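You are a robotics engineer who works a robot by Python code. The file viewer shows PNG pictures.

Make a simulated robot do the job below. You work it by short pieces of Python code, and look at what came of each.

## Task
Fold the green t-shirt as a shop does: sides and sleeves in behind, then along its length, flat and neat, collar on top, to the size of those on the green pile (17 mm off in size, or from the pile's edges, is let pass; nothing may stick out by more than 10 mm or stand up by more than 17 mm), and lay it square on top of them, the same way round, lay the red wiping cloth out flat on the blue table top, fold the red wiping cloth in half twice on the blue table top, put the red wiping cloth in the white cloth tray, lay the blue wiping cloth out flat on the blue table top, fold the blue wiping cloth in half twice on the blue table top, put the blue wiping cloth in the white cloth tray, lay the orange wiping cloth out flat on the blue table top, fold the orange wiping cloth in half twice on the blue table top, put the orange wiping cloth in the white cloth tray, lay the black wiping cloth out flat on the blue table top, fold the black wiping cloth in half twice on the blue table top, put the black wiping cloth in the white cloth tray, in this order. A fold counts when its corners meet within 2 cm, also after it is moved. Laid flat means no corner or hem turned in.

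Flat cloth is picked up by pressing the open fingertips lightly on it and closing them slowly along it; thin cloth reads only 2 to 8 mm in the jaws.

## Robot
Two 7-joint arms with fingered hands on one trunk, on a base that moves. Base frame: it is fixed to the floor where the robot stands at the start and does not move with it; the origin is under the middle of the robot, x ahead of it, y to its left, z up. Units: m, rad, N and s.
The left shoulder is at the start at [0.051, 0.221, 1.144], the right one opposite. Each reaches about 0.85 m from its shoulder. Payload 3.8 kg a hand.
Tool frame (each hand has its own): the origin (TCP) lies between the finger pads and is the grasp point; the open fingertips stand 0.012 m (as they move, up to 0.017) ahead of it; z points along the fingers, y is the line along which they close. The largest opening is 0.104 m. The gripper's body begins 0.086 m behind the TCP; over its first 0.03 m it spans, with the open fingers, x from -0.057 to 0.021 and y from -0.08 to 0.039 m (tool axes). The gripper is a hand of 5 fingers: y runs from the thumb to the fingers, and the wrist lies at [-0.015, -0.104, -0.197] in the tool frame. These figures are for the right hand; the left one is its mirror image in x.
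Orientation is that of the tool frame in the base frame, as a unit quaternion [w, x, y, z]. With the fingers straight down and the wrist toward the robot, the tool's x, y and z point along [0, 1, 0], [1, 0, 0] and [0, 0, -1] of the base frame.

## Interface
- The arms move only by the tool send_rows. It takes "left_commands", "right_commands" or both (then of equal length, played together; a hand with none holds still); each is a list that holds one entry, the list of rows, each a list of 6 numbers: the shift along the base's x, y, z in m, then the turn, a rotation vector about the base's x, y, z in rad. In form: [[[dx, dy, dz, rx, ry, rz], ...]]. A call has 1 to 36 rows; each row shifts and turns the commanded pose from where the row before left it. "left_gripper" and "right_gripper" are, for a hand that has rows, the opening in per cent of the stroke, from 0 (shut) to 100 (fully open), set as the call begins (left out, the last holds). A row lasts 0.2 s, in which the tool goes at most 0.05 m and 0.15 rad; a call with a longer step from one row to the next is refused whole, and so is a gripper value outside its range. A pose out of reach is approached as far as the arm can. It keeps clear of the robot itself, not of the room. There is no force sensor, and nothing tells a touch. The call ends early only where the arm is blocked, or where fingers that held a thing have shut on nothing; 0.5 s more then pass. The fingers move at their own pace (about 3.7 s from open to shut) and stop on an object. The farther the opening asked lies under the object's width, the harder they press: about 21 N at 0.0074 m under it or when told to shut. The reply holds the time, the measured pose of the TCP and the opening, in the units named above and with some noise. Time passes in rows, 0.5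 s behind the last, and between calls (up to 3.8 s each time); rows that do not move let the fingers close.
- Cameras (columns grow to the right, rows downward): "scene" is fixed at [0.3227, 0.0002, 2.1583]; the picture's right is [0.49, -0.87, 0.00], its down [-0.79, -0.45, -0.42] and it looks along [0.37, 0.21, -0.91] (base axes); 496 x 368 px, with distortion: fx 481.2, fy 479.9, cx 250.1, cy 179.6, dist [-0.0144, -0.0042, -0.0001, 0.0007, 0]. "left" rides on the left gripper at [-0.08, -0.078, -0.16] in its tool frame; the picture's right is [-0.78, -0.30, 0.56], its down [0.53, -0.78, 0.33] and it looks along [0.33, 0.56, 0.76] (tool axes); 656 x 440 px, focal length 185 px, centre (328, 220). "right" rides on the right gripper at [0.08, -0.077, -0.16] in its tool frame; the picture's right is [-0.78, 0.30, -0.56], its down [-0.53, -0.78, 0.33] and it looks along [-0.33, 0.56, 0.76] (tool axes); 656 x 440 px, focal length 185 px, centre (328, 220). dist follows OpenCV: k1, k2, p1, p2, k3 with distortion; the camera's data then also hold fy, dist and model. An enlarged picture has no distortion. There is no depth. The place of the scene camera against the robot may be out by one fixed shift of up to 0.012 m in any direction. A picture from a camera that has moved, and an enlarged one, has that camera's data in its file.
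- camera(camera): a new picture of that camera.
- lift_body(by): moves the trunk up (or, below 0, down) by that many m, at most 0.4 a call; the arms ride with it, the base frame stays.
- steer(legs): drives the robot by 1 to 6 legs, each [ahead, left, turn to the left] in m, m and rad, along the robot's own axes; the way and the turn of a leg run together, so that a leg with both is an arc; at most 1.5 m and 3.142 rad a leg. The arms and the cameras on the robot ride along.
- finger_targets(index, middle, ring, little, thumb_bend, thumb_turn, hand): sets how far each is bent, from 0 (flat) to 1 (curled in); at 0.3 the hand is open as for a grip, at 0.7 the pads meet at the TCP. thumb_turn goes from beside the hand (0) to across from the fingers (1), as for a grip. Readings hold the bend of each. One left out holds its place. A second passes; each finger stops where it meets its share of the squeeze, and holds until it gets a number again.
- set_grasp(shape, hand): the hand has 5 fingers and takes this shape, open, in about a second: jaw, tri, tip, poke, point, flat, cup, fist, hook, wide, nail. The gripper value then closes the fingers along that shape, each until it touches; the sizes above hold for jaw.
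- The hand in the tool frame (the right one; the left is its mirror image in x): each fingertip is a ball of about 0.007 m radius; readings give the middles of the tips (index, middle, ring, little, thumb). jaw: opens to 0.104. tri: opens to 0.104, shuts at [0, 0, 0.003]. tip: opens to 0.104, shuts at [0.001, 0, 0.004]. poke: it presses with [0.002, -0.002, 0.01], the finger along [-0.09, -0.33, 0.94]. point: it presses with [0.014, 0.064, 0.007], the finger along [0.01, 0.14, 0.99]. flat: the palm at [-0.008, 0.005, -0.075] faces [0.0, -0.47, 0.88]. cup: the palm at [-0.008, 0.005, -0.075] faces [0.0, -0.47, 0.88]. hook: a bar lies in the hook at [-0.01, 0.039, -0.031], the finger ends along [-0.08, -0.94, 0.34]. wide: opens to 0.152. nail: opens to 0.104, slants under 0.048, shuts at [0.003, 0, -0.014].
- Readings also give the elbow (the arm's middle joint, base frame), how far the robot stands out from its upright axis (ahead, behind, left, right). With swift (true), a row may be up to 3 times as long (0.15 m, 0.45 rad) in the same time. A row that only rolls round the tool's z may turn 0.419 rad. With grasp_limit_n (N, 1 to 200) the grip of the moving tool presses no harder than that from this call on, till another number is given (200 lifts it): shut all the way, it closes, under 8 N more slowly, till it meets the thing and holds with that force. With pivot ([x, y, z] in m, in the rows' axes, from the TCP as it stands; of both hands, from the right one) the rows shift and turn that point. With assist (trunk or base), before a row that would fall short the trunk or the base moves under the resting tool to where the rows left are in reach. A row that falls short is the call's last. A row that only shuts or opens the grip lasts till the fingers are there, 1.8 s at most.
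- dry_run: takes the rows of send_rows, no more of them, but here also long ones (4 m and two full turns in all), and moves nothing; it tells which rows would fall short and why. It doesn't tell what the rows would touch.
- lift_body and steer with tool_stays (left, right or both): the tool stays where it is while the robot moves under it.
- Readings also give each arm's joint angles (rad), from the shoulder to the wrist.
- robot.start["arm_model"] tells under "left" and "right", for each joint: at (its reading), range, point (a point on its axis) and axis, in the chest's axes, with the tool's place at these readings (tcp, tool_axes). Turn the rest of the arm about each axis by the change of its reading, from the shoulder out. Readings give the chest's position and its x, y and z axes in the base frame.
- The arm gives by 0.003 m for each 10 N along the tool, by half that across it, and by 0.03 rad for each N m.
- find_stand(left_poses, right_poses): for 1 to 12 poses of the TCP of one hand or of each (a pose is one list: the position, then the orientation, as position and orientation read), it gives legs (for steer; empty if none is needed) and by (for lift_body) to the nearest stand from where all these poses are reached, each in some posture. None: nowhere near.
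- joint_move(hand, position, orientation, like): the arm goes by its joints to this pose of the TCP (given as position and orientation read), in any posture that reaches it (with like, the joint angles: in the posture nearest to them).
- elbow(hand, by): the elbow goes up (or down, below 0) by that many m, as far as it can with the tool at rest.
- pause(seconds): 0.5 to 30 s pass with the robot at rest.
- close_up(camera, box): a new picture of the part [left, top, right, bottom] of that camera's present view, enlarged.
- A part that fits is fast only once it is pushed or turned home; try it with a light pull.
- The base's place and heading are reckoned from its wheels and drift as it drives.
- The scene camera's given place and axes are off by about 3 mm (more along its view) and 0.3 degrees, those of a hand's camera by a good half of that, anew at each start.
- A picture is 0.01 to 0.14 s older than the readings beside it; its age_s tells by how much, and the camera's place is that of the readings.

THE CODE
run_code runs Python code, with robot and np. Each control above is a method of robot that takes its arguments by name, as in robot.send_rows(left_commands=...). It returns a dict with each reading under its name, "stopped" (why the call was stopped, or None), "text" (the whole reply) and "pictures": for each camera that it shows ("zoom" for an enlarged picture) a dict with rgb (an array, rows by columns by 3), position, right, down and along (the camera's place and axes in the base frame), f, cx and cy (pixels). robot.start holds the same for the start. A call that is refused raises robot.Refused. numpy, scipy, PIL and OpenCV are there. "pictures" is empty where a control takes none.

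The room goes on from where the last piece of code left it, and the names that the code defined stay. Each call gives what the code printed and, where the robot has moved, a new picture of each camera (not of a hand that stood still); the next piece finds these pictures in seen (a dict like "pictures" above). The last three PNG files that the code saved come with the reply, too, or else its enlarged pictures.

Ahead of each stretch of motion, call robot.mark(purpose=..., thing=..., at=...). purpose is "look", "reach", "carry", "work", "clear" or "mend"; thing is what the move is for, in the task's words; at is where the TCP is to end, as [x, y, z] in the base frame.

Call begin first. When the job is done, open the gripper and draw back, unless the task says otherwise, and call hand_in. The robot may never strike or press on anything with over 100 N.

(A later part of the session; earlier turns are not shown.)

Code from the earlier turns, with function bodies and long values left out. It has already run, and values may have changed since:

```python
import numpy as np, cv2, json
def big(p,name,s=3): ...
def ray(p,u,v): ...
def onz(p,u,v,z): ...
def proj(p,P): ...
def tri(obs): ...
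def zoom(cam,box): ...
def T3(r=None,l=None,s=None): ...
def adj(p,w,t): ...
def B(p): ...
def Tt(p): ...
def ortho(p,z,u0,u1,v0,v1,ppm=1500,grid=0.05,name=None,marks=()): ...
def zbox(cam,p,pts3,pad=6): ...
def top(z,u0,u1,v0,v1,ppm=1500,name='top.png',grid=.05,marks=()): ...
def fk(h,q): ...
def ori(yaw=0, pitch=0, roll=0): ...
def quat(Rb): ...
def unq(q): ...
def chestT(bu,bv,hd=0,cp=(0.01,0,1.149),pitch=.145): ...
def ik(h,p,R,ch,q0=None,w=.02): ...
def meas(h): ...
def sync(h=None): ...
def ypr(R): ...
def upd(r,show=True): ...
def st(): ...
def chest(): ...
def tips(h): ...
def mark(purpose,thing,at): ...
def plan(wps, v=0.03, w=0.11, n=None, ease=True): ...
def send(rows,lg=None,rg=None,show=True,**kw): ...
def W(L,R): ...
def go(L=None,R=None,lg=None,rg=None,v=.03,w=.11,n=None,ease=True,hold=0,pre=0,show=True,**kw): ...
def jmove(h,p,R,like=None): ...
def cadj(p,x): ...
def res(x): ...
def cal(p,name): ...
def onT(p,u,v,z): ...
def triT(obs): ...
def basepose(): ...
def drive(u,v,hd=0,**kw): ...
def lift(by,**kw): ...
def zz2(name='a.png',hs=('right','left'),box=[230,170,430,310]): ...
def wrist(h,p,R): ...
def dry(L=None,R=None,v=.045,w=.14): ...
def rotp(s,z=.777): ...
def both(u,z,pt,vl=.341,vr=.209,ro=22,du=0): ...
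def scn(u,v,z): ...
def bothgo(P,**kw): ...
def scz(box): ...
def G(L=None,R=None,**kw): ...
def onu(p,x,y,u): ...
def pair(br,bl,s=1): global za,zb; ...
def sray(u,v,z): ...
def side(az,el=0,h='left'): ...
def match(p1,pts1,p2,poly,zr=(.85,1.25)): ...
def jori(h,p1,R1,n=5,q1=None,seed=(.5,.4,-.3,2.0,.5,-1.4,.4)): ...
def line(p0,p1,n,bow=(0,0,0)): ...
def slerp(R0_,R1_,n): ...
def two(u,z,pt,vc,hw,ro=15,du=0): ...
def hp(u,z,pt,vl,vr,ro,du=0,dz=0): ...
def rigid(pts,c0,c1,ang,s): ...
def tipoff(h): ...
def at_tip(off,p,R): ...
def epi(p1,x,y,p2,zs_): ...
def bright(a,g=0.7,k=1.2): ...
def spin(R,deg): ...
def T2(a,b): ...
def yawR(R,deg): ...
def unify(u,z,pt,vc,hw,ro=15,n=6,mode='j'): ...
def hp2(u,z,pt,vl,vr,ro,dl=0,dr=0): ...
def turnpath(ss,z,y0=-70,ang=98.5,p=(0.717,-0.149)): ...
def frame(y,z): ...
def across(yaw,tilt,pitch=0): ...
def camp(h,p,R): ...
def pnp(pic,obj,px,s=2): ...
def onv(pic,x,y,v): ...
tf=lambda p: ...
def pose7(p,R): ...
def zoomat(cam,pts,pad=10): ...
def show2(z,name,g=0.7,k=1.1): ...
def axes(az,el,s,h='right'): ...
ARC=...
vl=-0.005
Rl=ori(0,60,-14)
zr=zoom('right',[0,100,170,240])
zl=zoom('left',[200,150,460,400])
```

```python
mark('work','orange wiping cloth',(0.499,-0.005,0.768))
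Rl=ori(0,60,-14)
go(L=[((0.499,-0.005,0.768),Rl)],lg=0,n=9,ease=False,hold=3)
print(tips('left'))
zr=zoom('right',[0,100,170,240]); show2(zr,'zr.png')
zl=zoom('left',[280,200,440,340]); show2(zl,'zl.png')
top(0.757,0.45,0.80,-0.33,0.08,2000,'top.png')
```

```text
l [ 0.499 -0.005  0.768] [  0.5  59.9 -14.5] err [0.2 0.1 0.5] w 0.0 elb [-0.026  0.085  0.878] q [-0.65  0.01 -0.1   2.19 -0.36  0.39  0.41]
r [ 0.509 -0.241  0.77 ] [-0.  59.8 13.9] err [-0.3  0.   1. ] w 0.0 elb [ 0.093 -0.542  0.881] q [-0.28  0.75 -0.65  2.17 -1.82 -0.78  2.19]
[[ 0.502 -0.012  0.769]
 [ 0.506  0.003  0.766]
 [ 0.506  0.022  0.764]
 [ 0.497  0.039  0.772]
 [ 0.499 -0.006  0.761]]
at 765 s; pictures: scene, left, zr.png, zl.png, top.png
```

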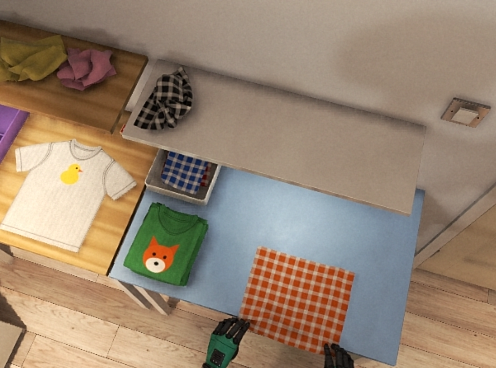

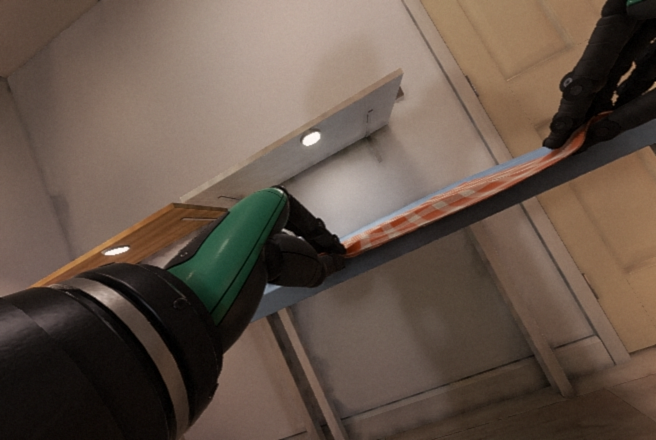

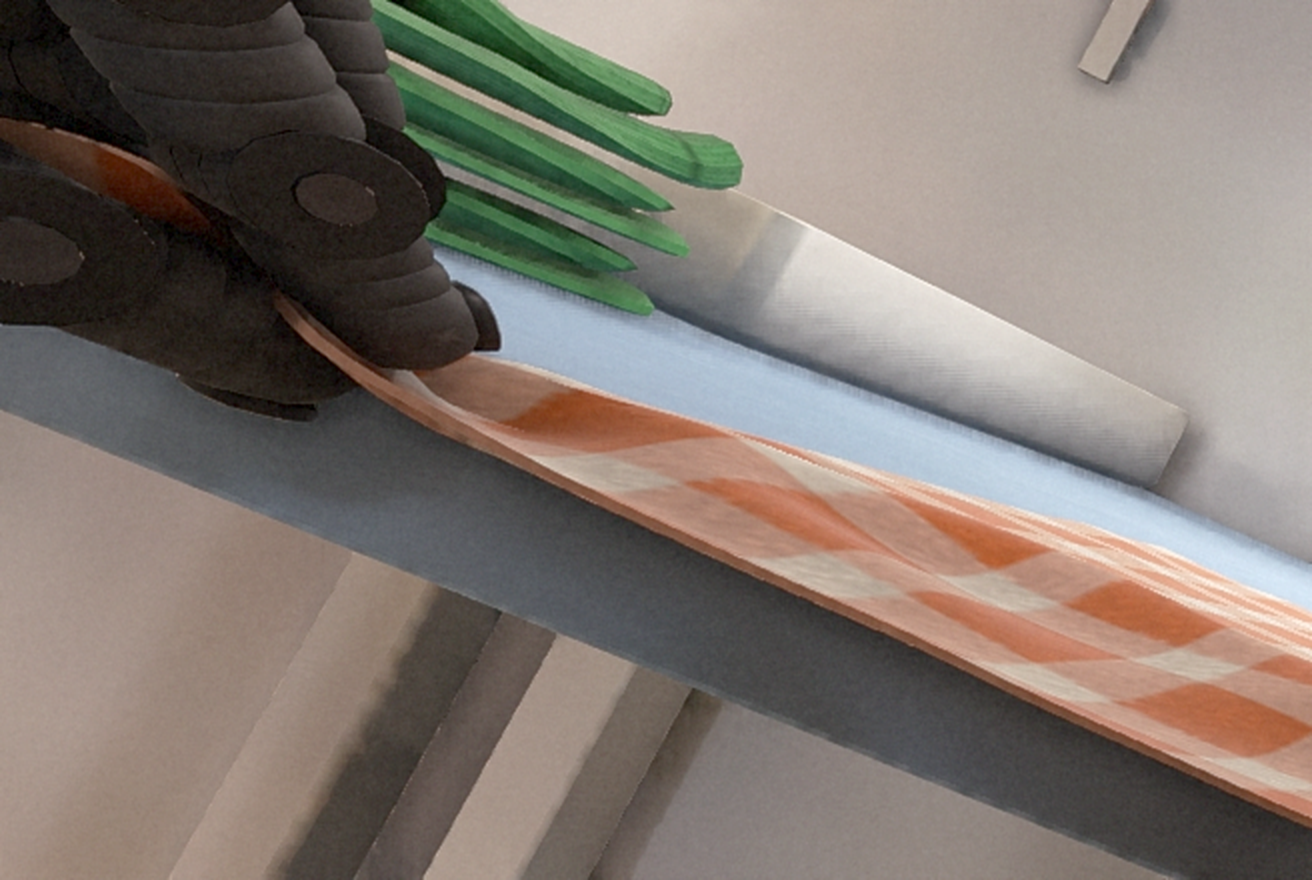

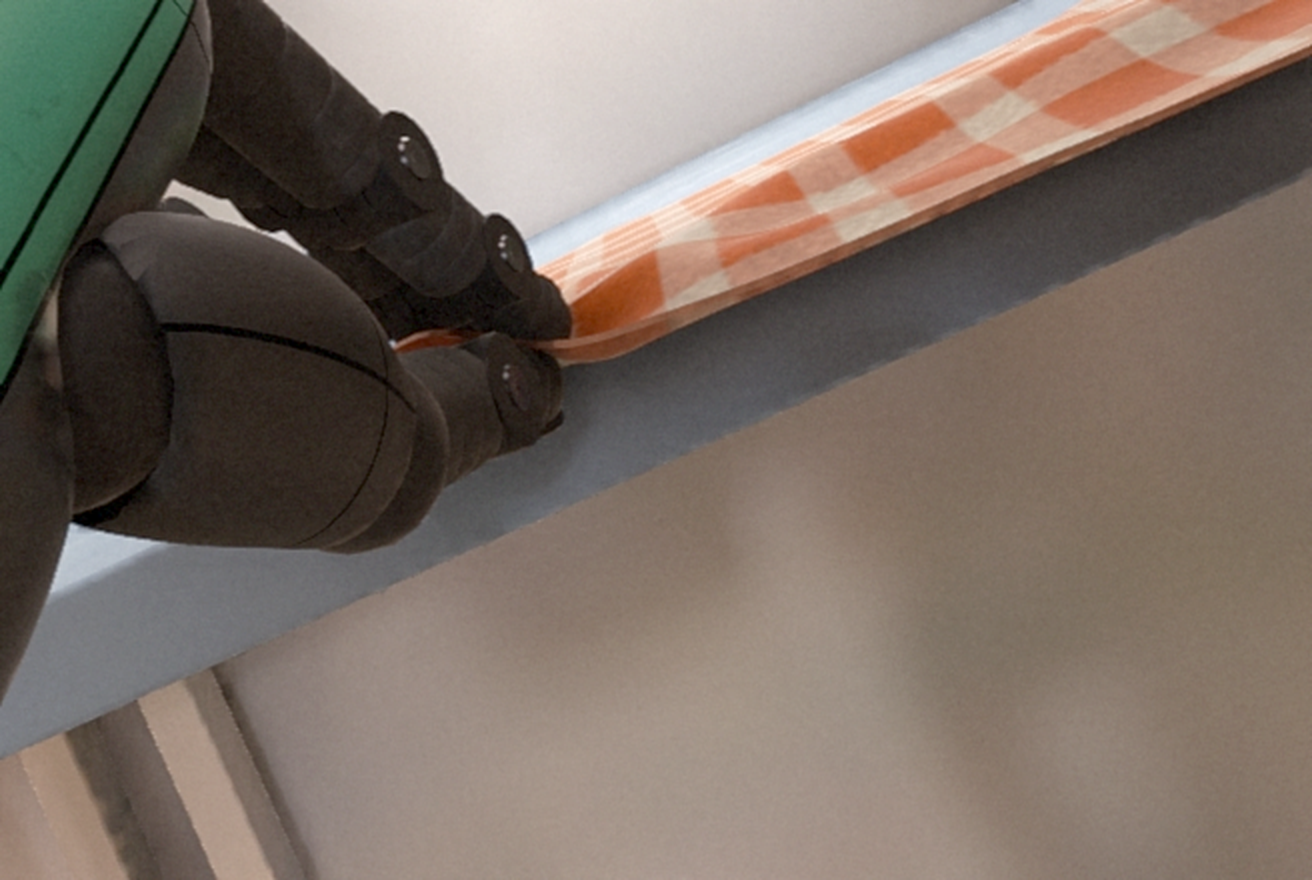

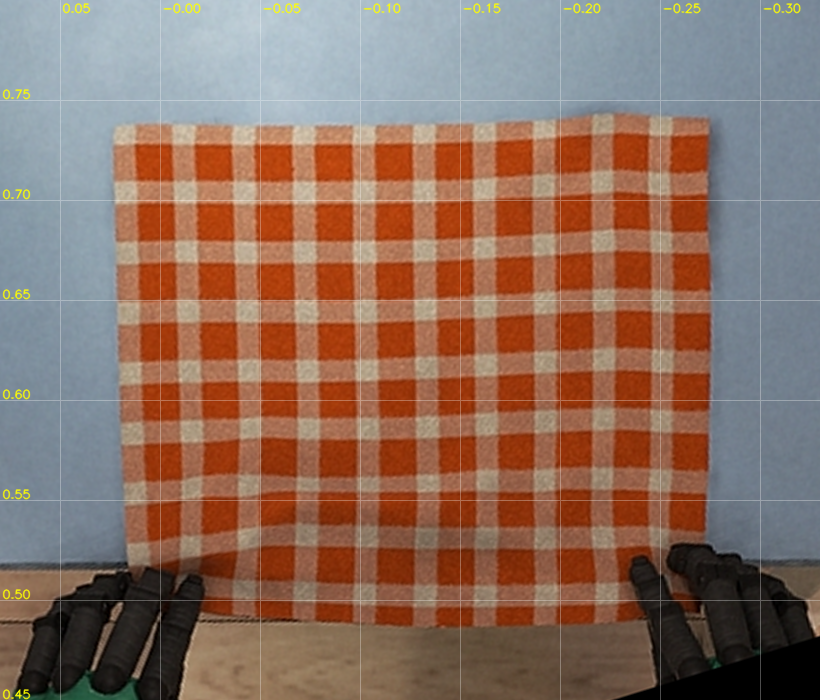

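```python
P=[]
for (u,z,pt,vl,vr,dl) in [(.52,.79,55,-0.004,-0.241,-0.008),(.55,.818,42,-0.003,-0.241,-0.005),(.595,.842,20,-0.002,-0.241,0),(.645,.835,-2,-0.001,-0.241,0.002),(.685,.805,-18,0.0,-0.242,0.004),(.70,.79,-24,0.0,-0.242,0.004)]:
    P.append(hp2(u,z,pt,vl,vr,14,dl,0))
print(dry([p[0] for p in P],[p[1] for p in P]))
mark('work','orange wiping cloth',(0.70,-0.12,0.79))
bothgo(P,v=0.02,w=0.09)
top(0.760,0.48,0.82,-0.33,0.08,2400,'top.png')
```

```text
dry ok
True
dry ok
l [ 0.704 -0.001  0.79 ] [ -0.4 -23.8 -14.3] err [ 0.2 -0.8  0.3] w 0.0 elb [0.385 0.146 0.895] q [ 0.93  0.23 -0.35  1.37  0.56 -1.7   0.46]
r [ 0.7   -0.241  0.791] [  0.2 -24.   14.1] err [-0.2  0.6  1.2] w 0.0 elb [ 0.396 -0.443  0.918] q [ 1.02  0.37 -0.61  1.4   0.77 -1.6   0.65]
at 770 s; pictures: scene, right, left, top.png
```

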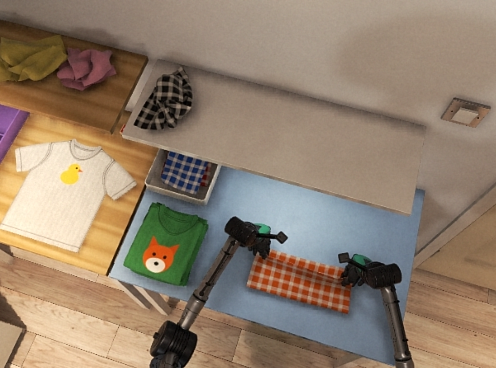

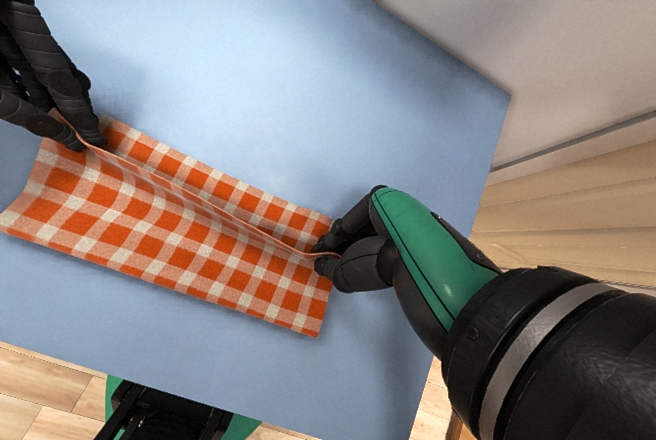

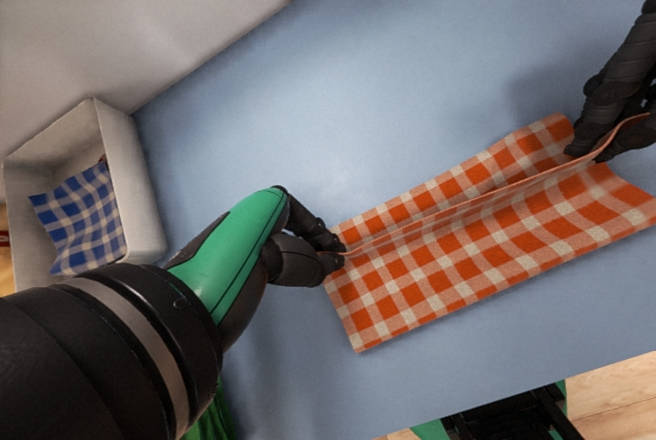

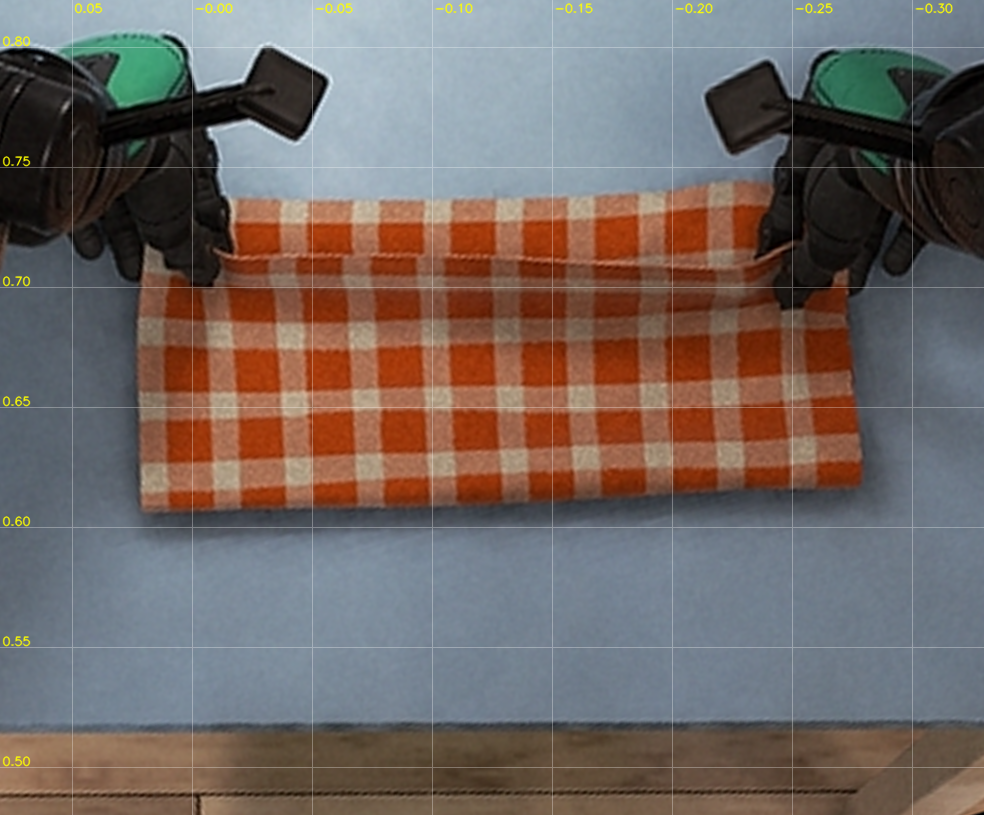

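```python
P=[hp2(.708,.787,-25.5,0.0,-0.242,14,0.005,0),hp2(.715,.781,-27,0.0,-0.242,14,0.006,0)]
mark('work','orange wiping cloth',(0.718,-0.12,0.781))
bothgo(P,v=0.006,w=0.09)
top(0.760,0.55,0.82,-0.33,0.08,2800,'top.png')
```

```text
dry ok
l [ 0.721 -0.     0.781] [ -0.3 -26.9 -14.3] err [ 0.4 -0.3  0.1] w 0.0 elb [0.404 0.144 0.916] q [ 1.03  0.23 -0.42  1.19  0.62 -1.66  0.45]
r [ 0.715 -0.242  0.782] [  0.1 -26.9  14. ] err [-0.2  0.4  1.1] w 0.0 elb [ 0.41  -0.429  0.928] q [ 1.08  0.32 -0.62  1.24  0.78 -1.6   0.6 ]
at 771 s; pictures: scene, right, left, top.png
```

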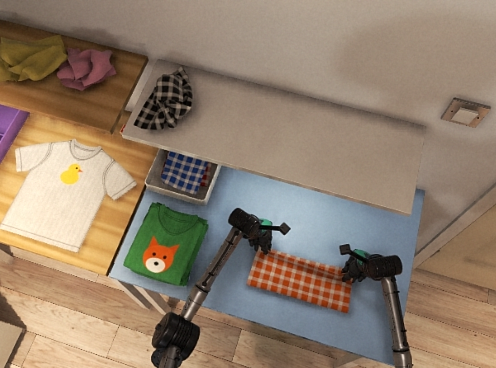

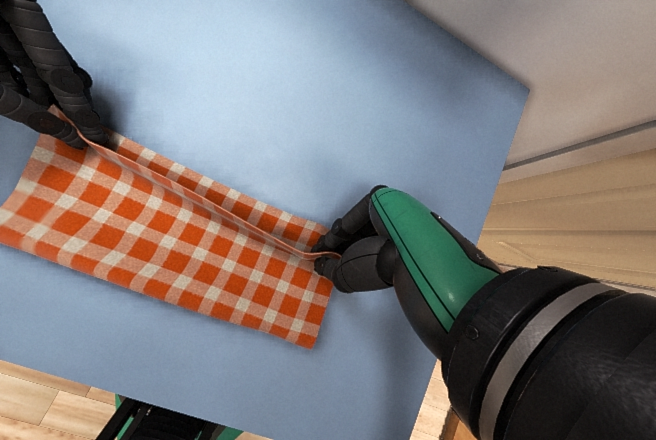

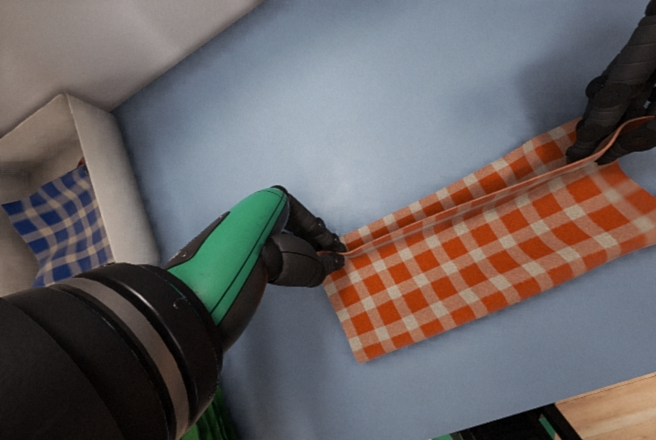

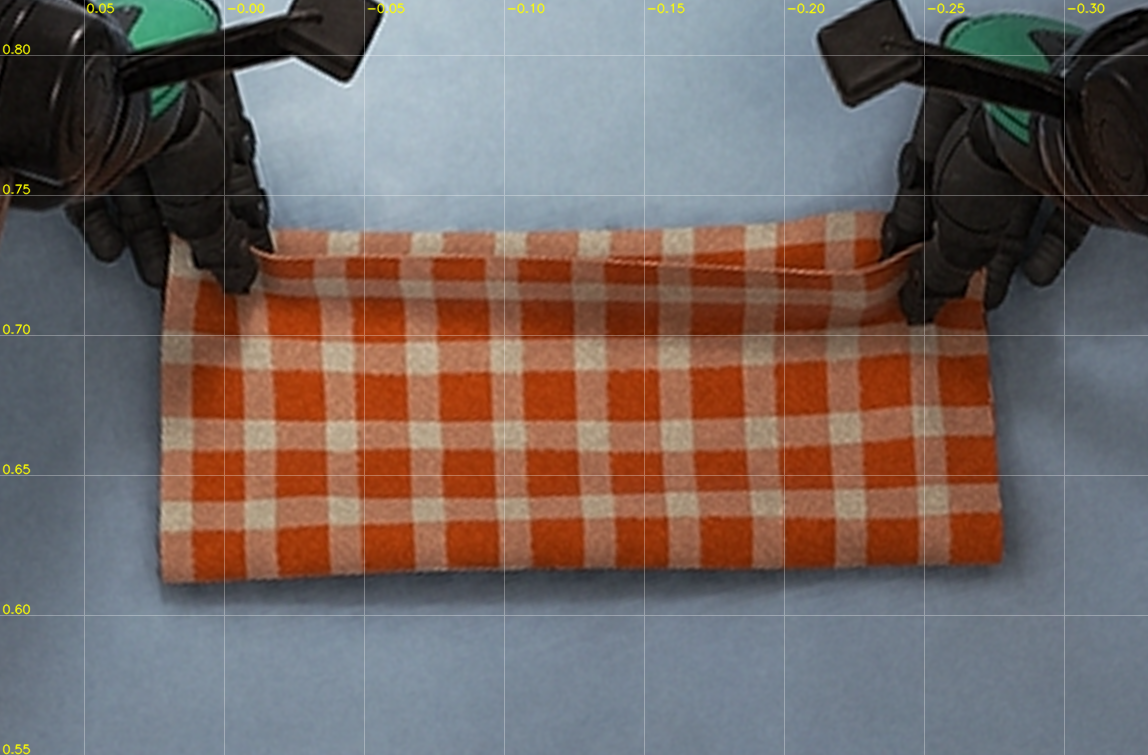

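```python
print(Tt(np.array(seen['left']['position'])))
zl=zoom('left',[0,120,160,300]); show2(zl,'zl.png')
for pt,p in [(-24,(.729,0,.781)),(-10,(.752,0,.78)),(0,(.778,0,.781)),(8,(.78,0.005,.81)),(0,(.76,0.02,.85))]:
    print(pt,camp('left',np.array(p),ori(0,pt,-14)))
```

```text
[ 0.732 -0.038  0.972]
-24 [ 0.729 -0.039  0.972]
-10 [ 0.706 -0.039  0.965]
0 [ 0.7   -0.039  0.956]
8 [ 0.678 -0.034  0.972]
0 [ 0.682 -0.019  1.025]
at 771 s; pictures: zl.png
```

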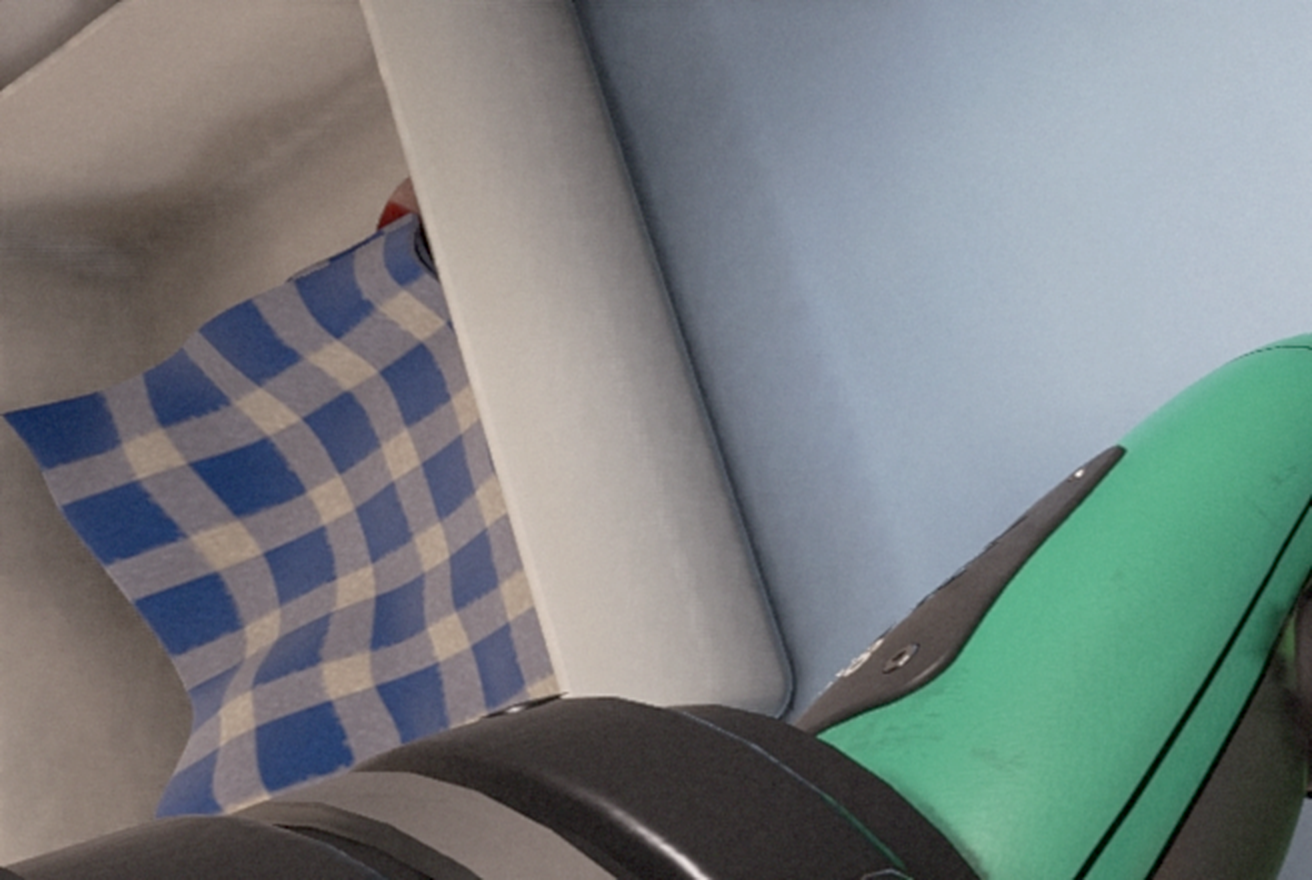

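```python
z=zoomat('left',[(0.95,0.254,0.772),(0.995,0.254,0.785),(0.99,0.28,0.78)],pad=6); show2(z,'zl.png',0.55,1.3)
print(z['f'])
```

```text
1938.9
at 771 s; pictures: zl.png
```

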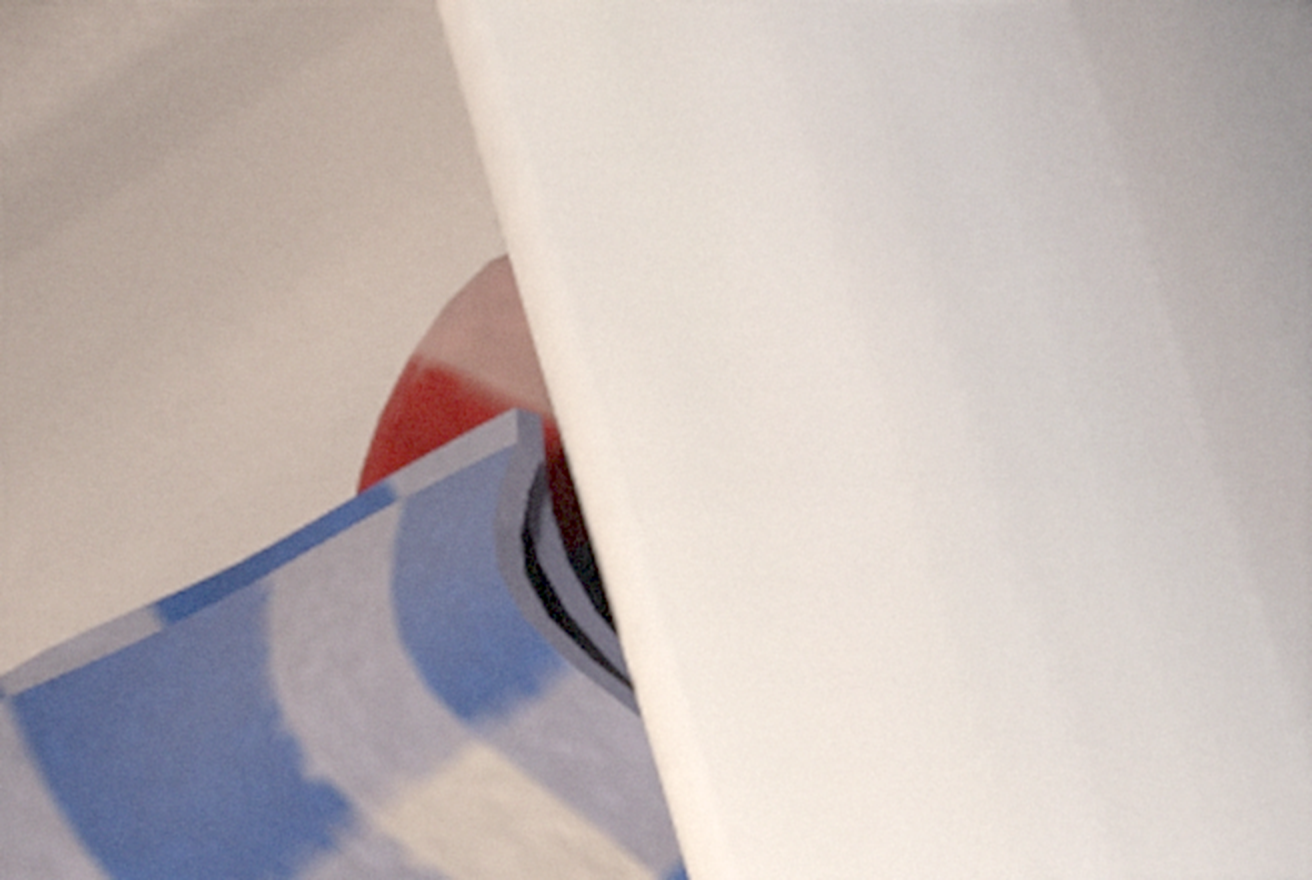

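```python
CAMAX={'left':(np.array([-0.78,-0.30,0.56]),np.array([0.53,-0.78,0.33]),np.array([0.33,0.56,0.76])),'right':(np.array([-0.78,0.30,-0.56]),np.array([-0.53,-0.78,0.33]),np.array([-0.33,0.56,0.76]))}
def proj_at(h,p,R,pt):
    c=camp(h,np.array(p),R); r,d,a=[R@x for x in CAMAX[h]]
    q=np.array(pt)-c
    return np.round([328+185*q@r/(q@a),220+185*q@d/(q@a)]), np.round(c,3), round((pt[1]-c[1])/(c[2]-pt[2]),2)
tg=(0.975,0.254,0.772)
for pt,p in [(-27,(.721,0,.781)),(-10,(.752,0,.78)),(0,(.778,0,.781)),(8,(.78,0.005,.81)),(0,(.775,0.005,.82)),(-8,(.775,0.005,.815))]:
    print(pt,proj_at('left',p,ori(0,pt,-14),tg),wrist('left',np.array(p),ori(0,pt,-14)))
P=[hp2(.723,.781,-24,0,-0.242,14,0.006,0),hp2(.746,.780,-10,0,-0.242,14,0.006,0),hp2(.772,.781,0,0,-0.242,14,0.006,0),hp2(.772,.815,3,0.004,-0.246,14,0.003,0)]
mark('clear','orange wiping cloth',(0.772,-0.12,0.815))
bothgo(P,lg=26,rg=26,pre=3,v=0.012,w=0.07)
top(0.760,0.55,0.82,-0.33,0.08,2800,'top.png')
```

```text
-27 (array([100., 163.]), array([ 0.731, -0.039,  0.972]), np.float64(1.46)) [0.713 0.062 0.995]
-10 (array([157., 196.]), array([ 0.706, -0.039,  0.965]), np.float64(1.51)) [0.682 0.062 0.983]
0 (array([178., 217.]), array([ 0.7  , -0.039,  0.956]), np.float64(1.6)) [0.674 0.062 0.969]
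8 (array([207., 232.]), array([ 0.678, -0.034,  0.972]), np.float64(1.44)) [0.651 0.067 0.981]
0 (array([200., 224.]), array([ 0.697, -0.034,  0.995]), np.float64(1.29)) [0.671 0.067 1.008]
-8 (array([184., 215.]), array([ 0.722, -0.034,  0.999]), np.float64(1.27)) [0.698 0.067 1.015]
dry ok
l [0.775 0.004 0.815] [  0.    3.2 -14. ] err [0.  0.2 0.2] w 0.0274 elb [0.368 0.167 0.885] q [ 0.86  0.31 -0.39  1.5   0.46 -1.26  0.45]
r [ 0.772 -0.246  0.816] [ 0.2  3.1 14.2] err [-0.2 -0.2  0.7] w 0.0272 elb [ 0.379 -0.458  0.905] q [ 0.94  0.42 -0.6   1.52  0.55 -1.21  0.63]
at 775 s; pictures: scene, right, left, top.png
```

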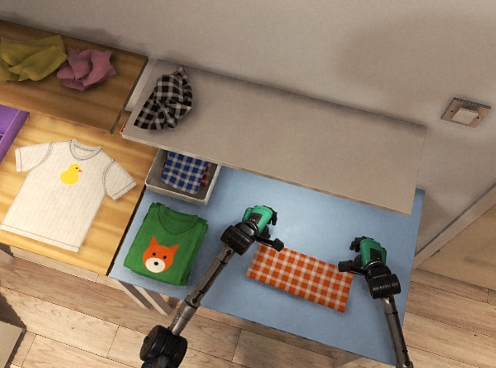

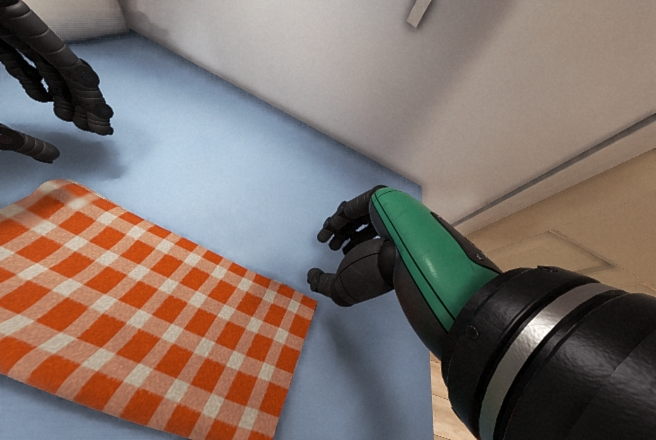

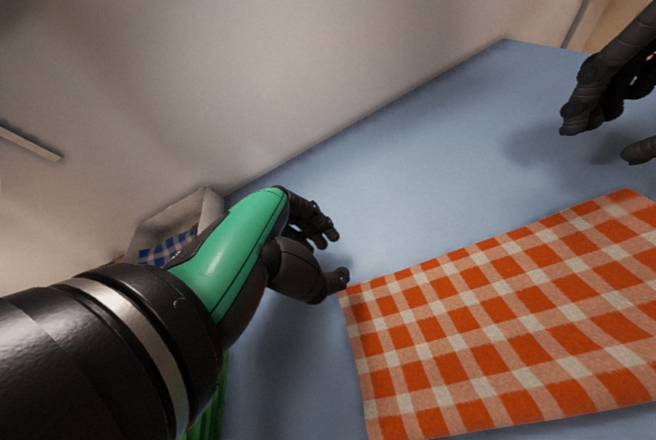

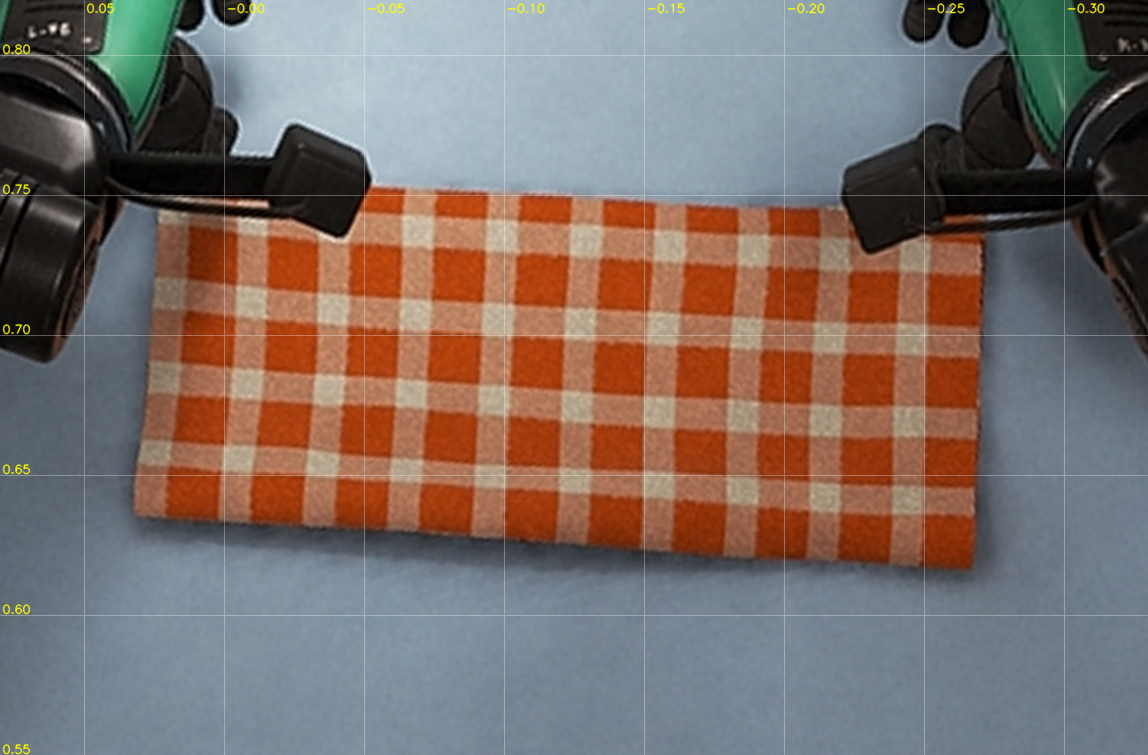

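```python
z=zoomat('left',[(0.72,0.03,0.76),(0.775,0.03,0.76),(0.775,-0.03,0.76)],pad=10); show2(z,'a.png',0.8,1.0)
z=zoomat('right',[(0.70,-0.28,0.76),(0.76,-0.28,0.76),(0.76,-0.23,0.76)],pad=10); show2(z,'b.png',0.8,1.0)
z=zoomat('left',[(0.93,0.254,0.772),(0.995,0.254,0.785),(0.99,0.28,0.78)],pad=6); show2(z,'c.png',0.55,1.3)
```

```text
at 775 s; pictures: a.png, b.png, c.png
```

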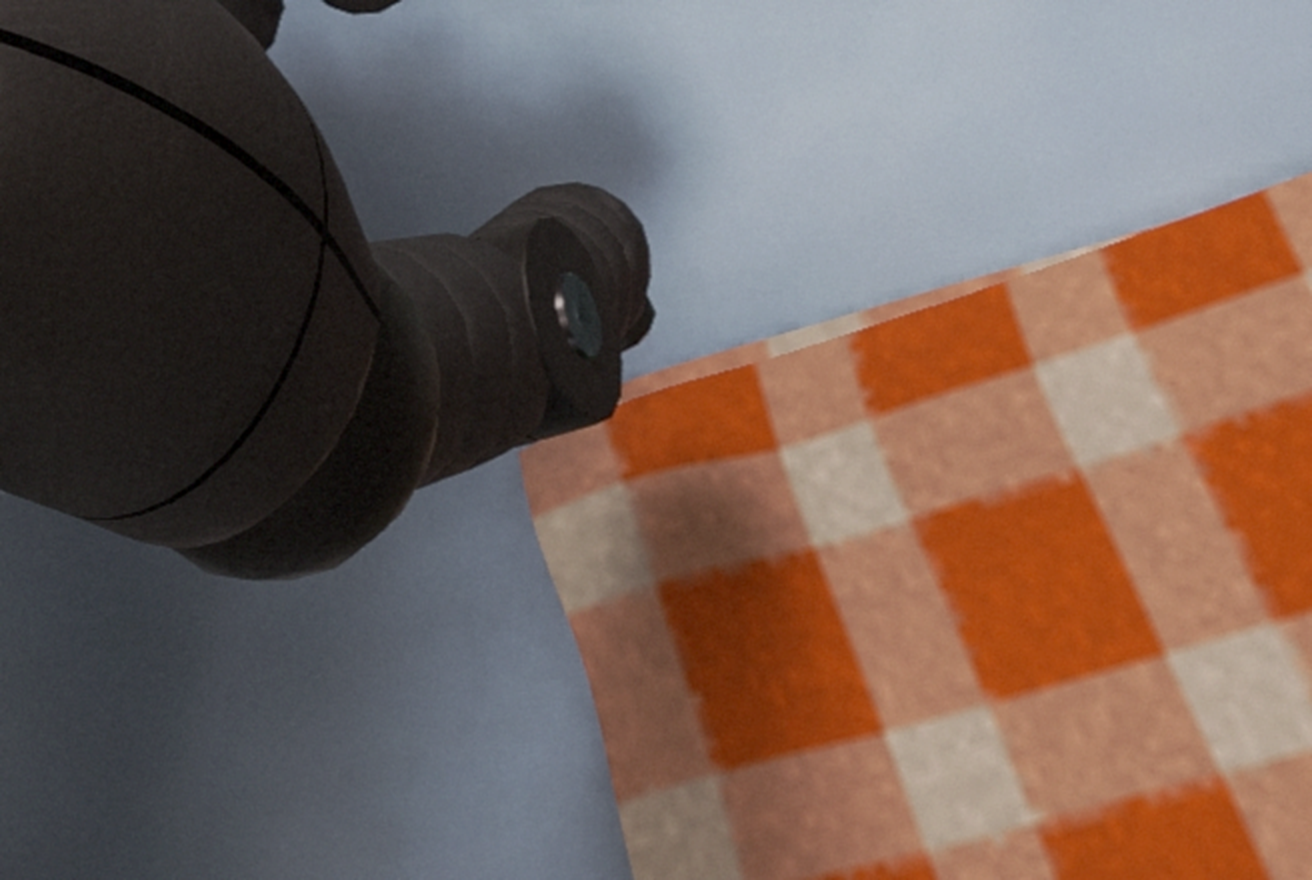

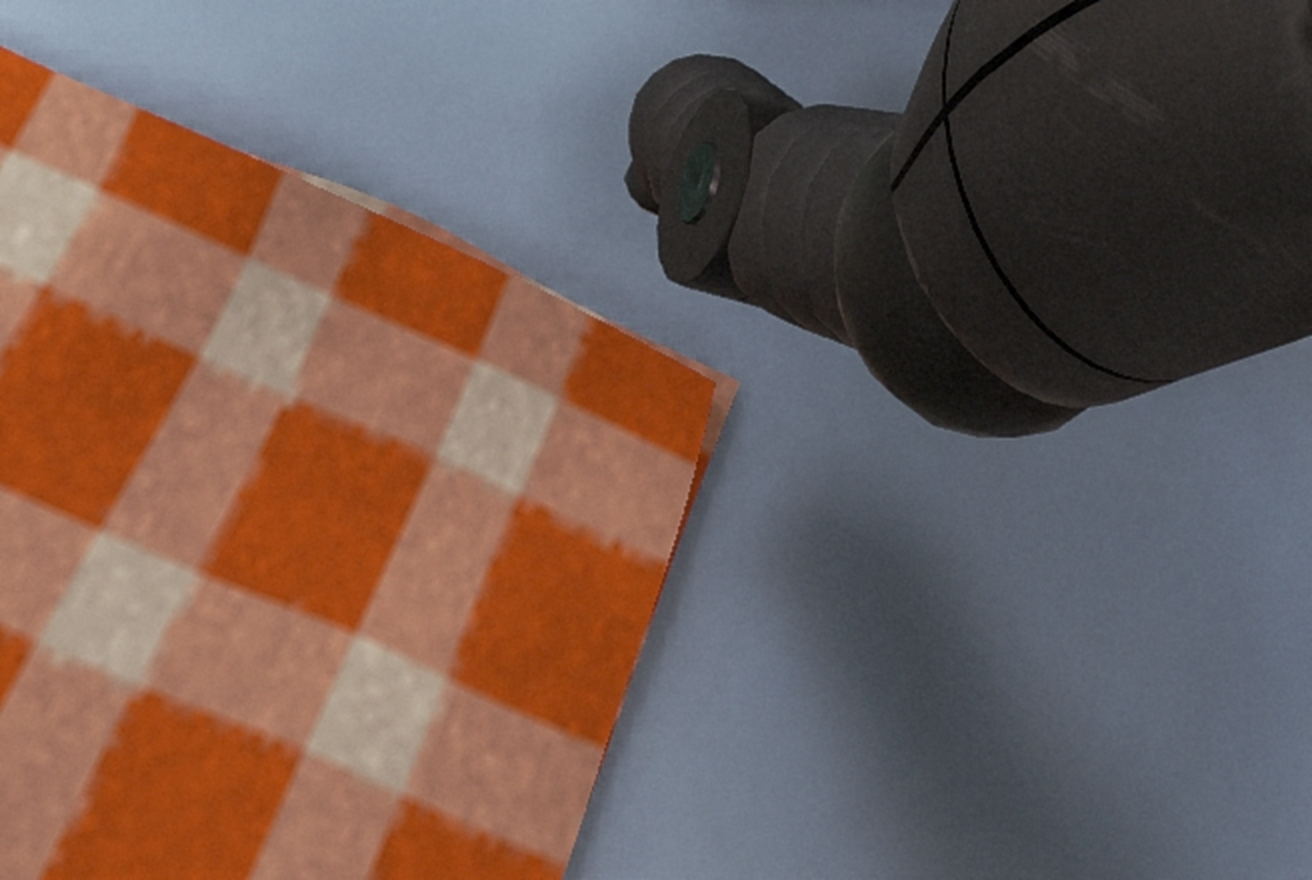

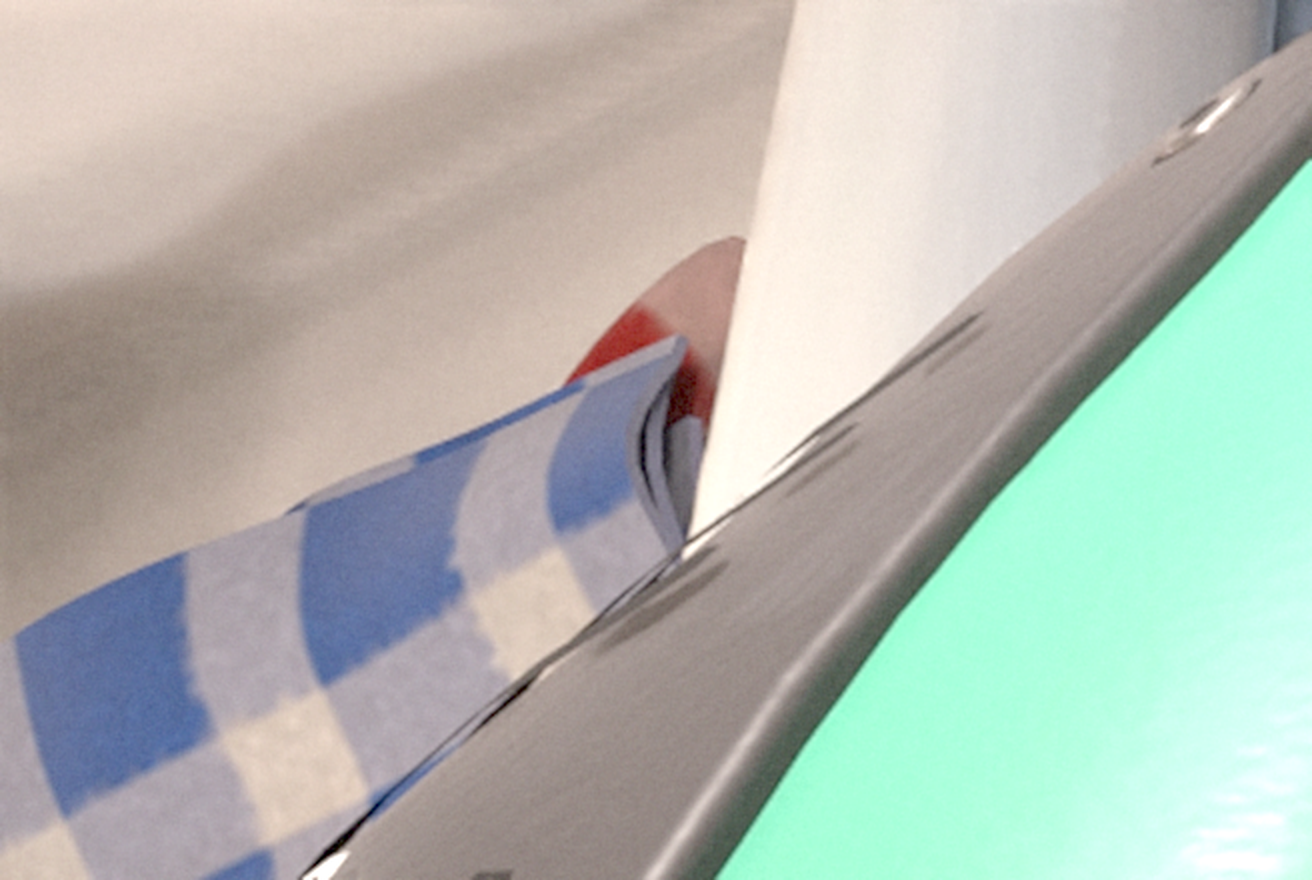

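```python
for p,y,pt,ro in [((0.765,-0.005,0.84),-15,0,-12),((0.755,-0.02,0.845),-25,0,-10),((0.74,-0.04,0.845),-35,0,-8),((0.71,-0.08,0.83),-55,0,-4),((0.688,-0.12,0.80),-86,0,0),((0.688,-0.12,0.768),-86,0,0)]:
    print(p,y,proj_at('left',p,ori(y,pt,ro),tg),wrist('left',np.array(p),ori(y,pt,ro)))
L=[((0.755,-0.02,0.84),ori(-25,0,-10)),((0.715,-0.08,0.83),ori(-58,0,-4)),((0.690,-0.118,0.80),ori(-84,0,0)),((0.688,-0.12,0.768),ori(-86,0,0))]
R=[((0.72,-0.28,0.84),ori(0,15,16)),((0.63,-0.30,0.845),ori(0,32,20)),((0.54,-0.295,0.83),ori(0,48,23)),((0.49,-0.28,0.81),ori(0,56,25))]
print(dry(L,R))
```

```text
(0.765, -0.005, 0.84) -15 (array([190., 267.]), array([ 0.678, -0.028,  1.013]), np.float64(1.17)) [0.679 0.076 1.03 ]
(0.755, -0.02, 0.845) -25 (array([182., 301.]), array([ 0.663, -0.033,  1.016]), np.float64(1.18)) [0.681 0.068 1.036]
(0.74, -0.04, 0.845) -35 (array([173., 340.]), array([ 0.643, -0.042,  1.015]), np.float64(1.22)) [0.679 0.054 1.038]
(0.71, -0.08, 0.83) -55 (array([154., 454.]), array([ 0.609, -0.055,  0.995]), np.float64(1.39)) [0.674 0.022 1.025]
(0.688, -0.12, 0.8) -86 (array([143., 978.]), array([ 0.603, -0.048,  0.96 ]), np.float64(1.61)) [ 0.696 -0.015  0.997]
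(0.688, -0.12, 0.768) -86 (array([  60., 1153.]), array([ 0.603, -0.048,  0.928]), np.float64(1.93)) [ 0.696 -0.015  0.965]
dry ok
True
at 775 s; pictures: scene
```

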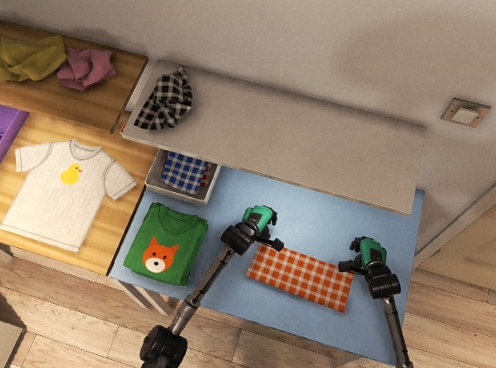

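```python
L=[((0.765,0.0,0.838),ori(0,-4,-12))]
R=[((0.72,-0.28,0.84),ori(0,15,16))]
mark('reach','orange wiping cloth',(0.688,-0.12,0.768))
G(L,R,lg=60,rg=45,v=0.025)
z=zoomat('left',[(0.93,0.254,0.772),(0.995,0.254,0.785),(0.99,0.28,0.78)],pad=6); show2(z,'c.png',0.55,1.3); print(z['f'])
```

```text
dry ok
l [0.765 0.001 0.838] [  0.1  -4.1 -12. ] err [0.2 0.5 0.1] w 0.0619 elb [0.39  0.16  0.904] q [ 0.97  0.29 -0.41  1.46  0.49 -1.46  0.47]
r [ 0.72  -0.28   0.841] [-0.1 14.9 16.2] err [-0.3 -0.   0.5] w 0.0448 elb [ 0.31  -0.521  0.889] q [ 0.68  0.66 -0.49  1.92  0.5  -1.07  0.74]
2035.8
at 776 s; pictures: scene, right, left, c.png
```

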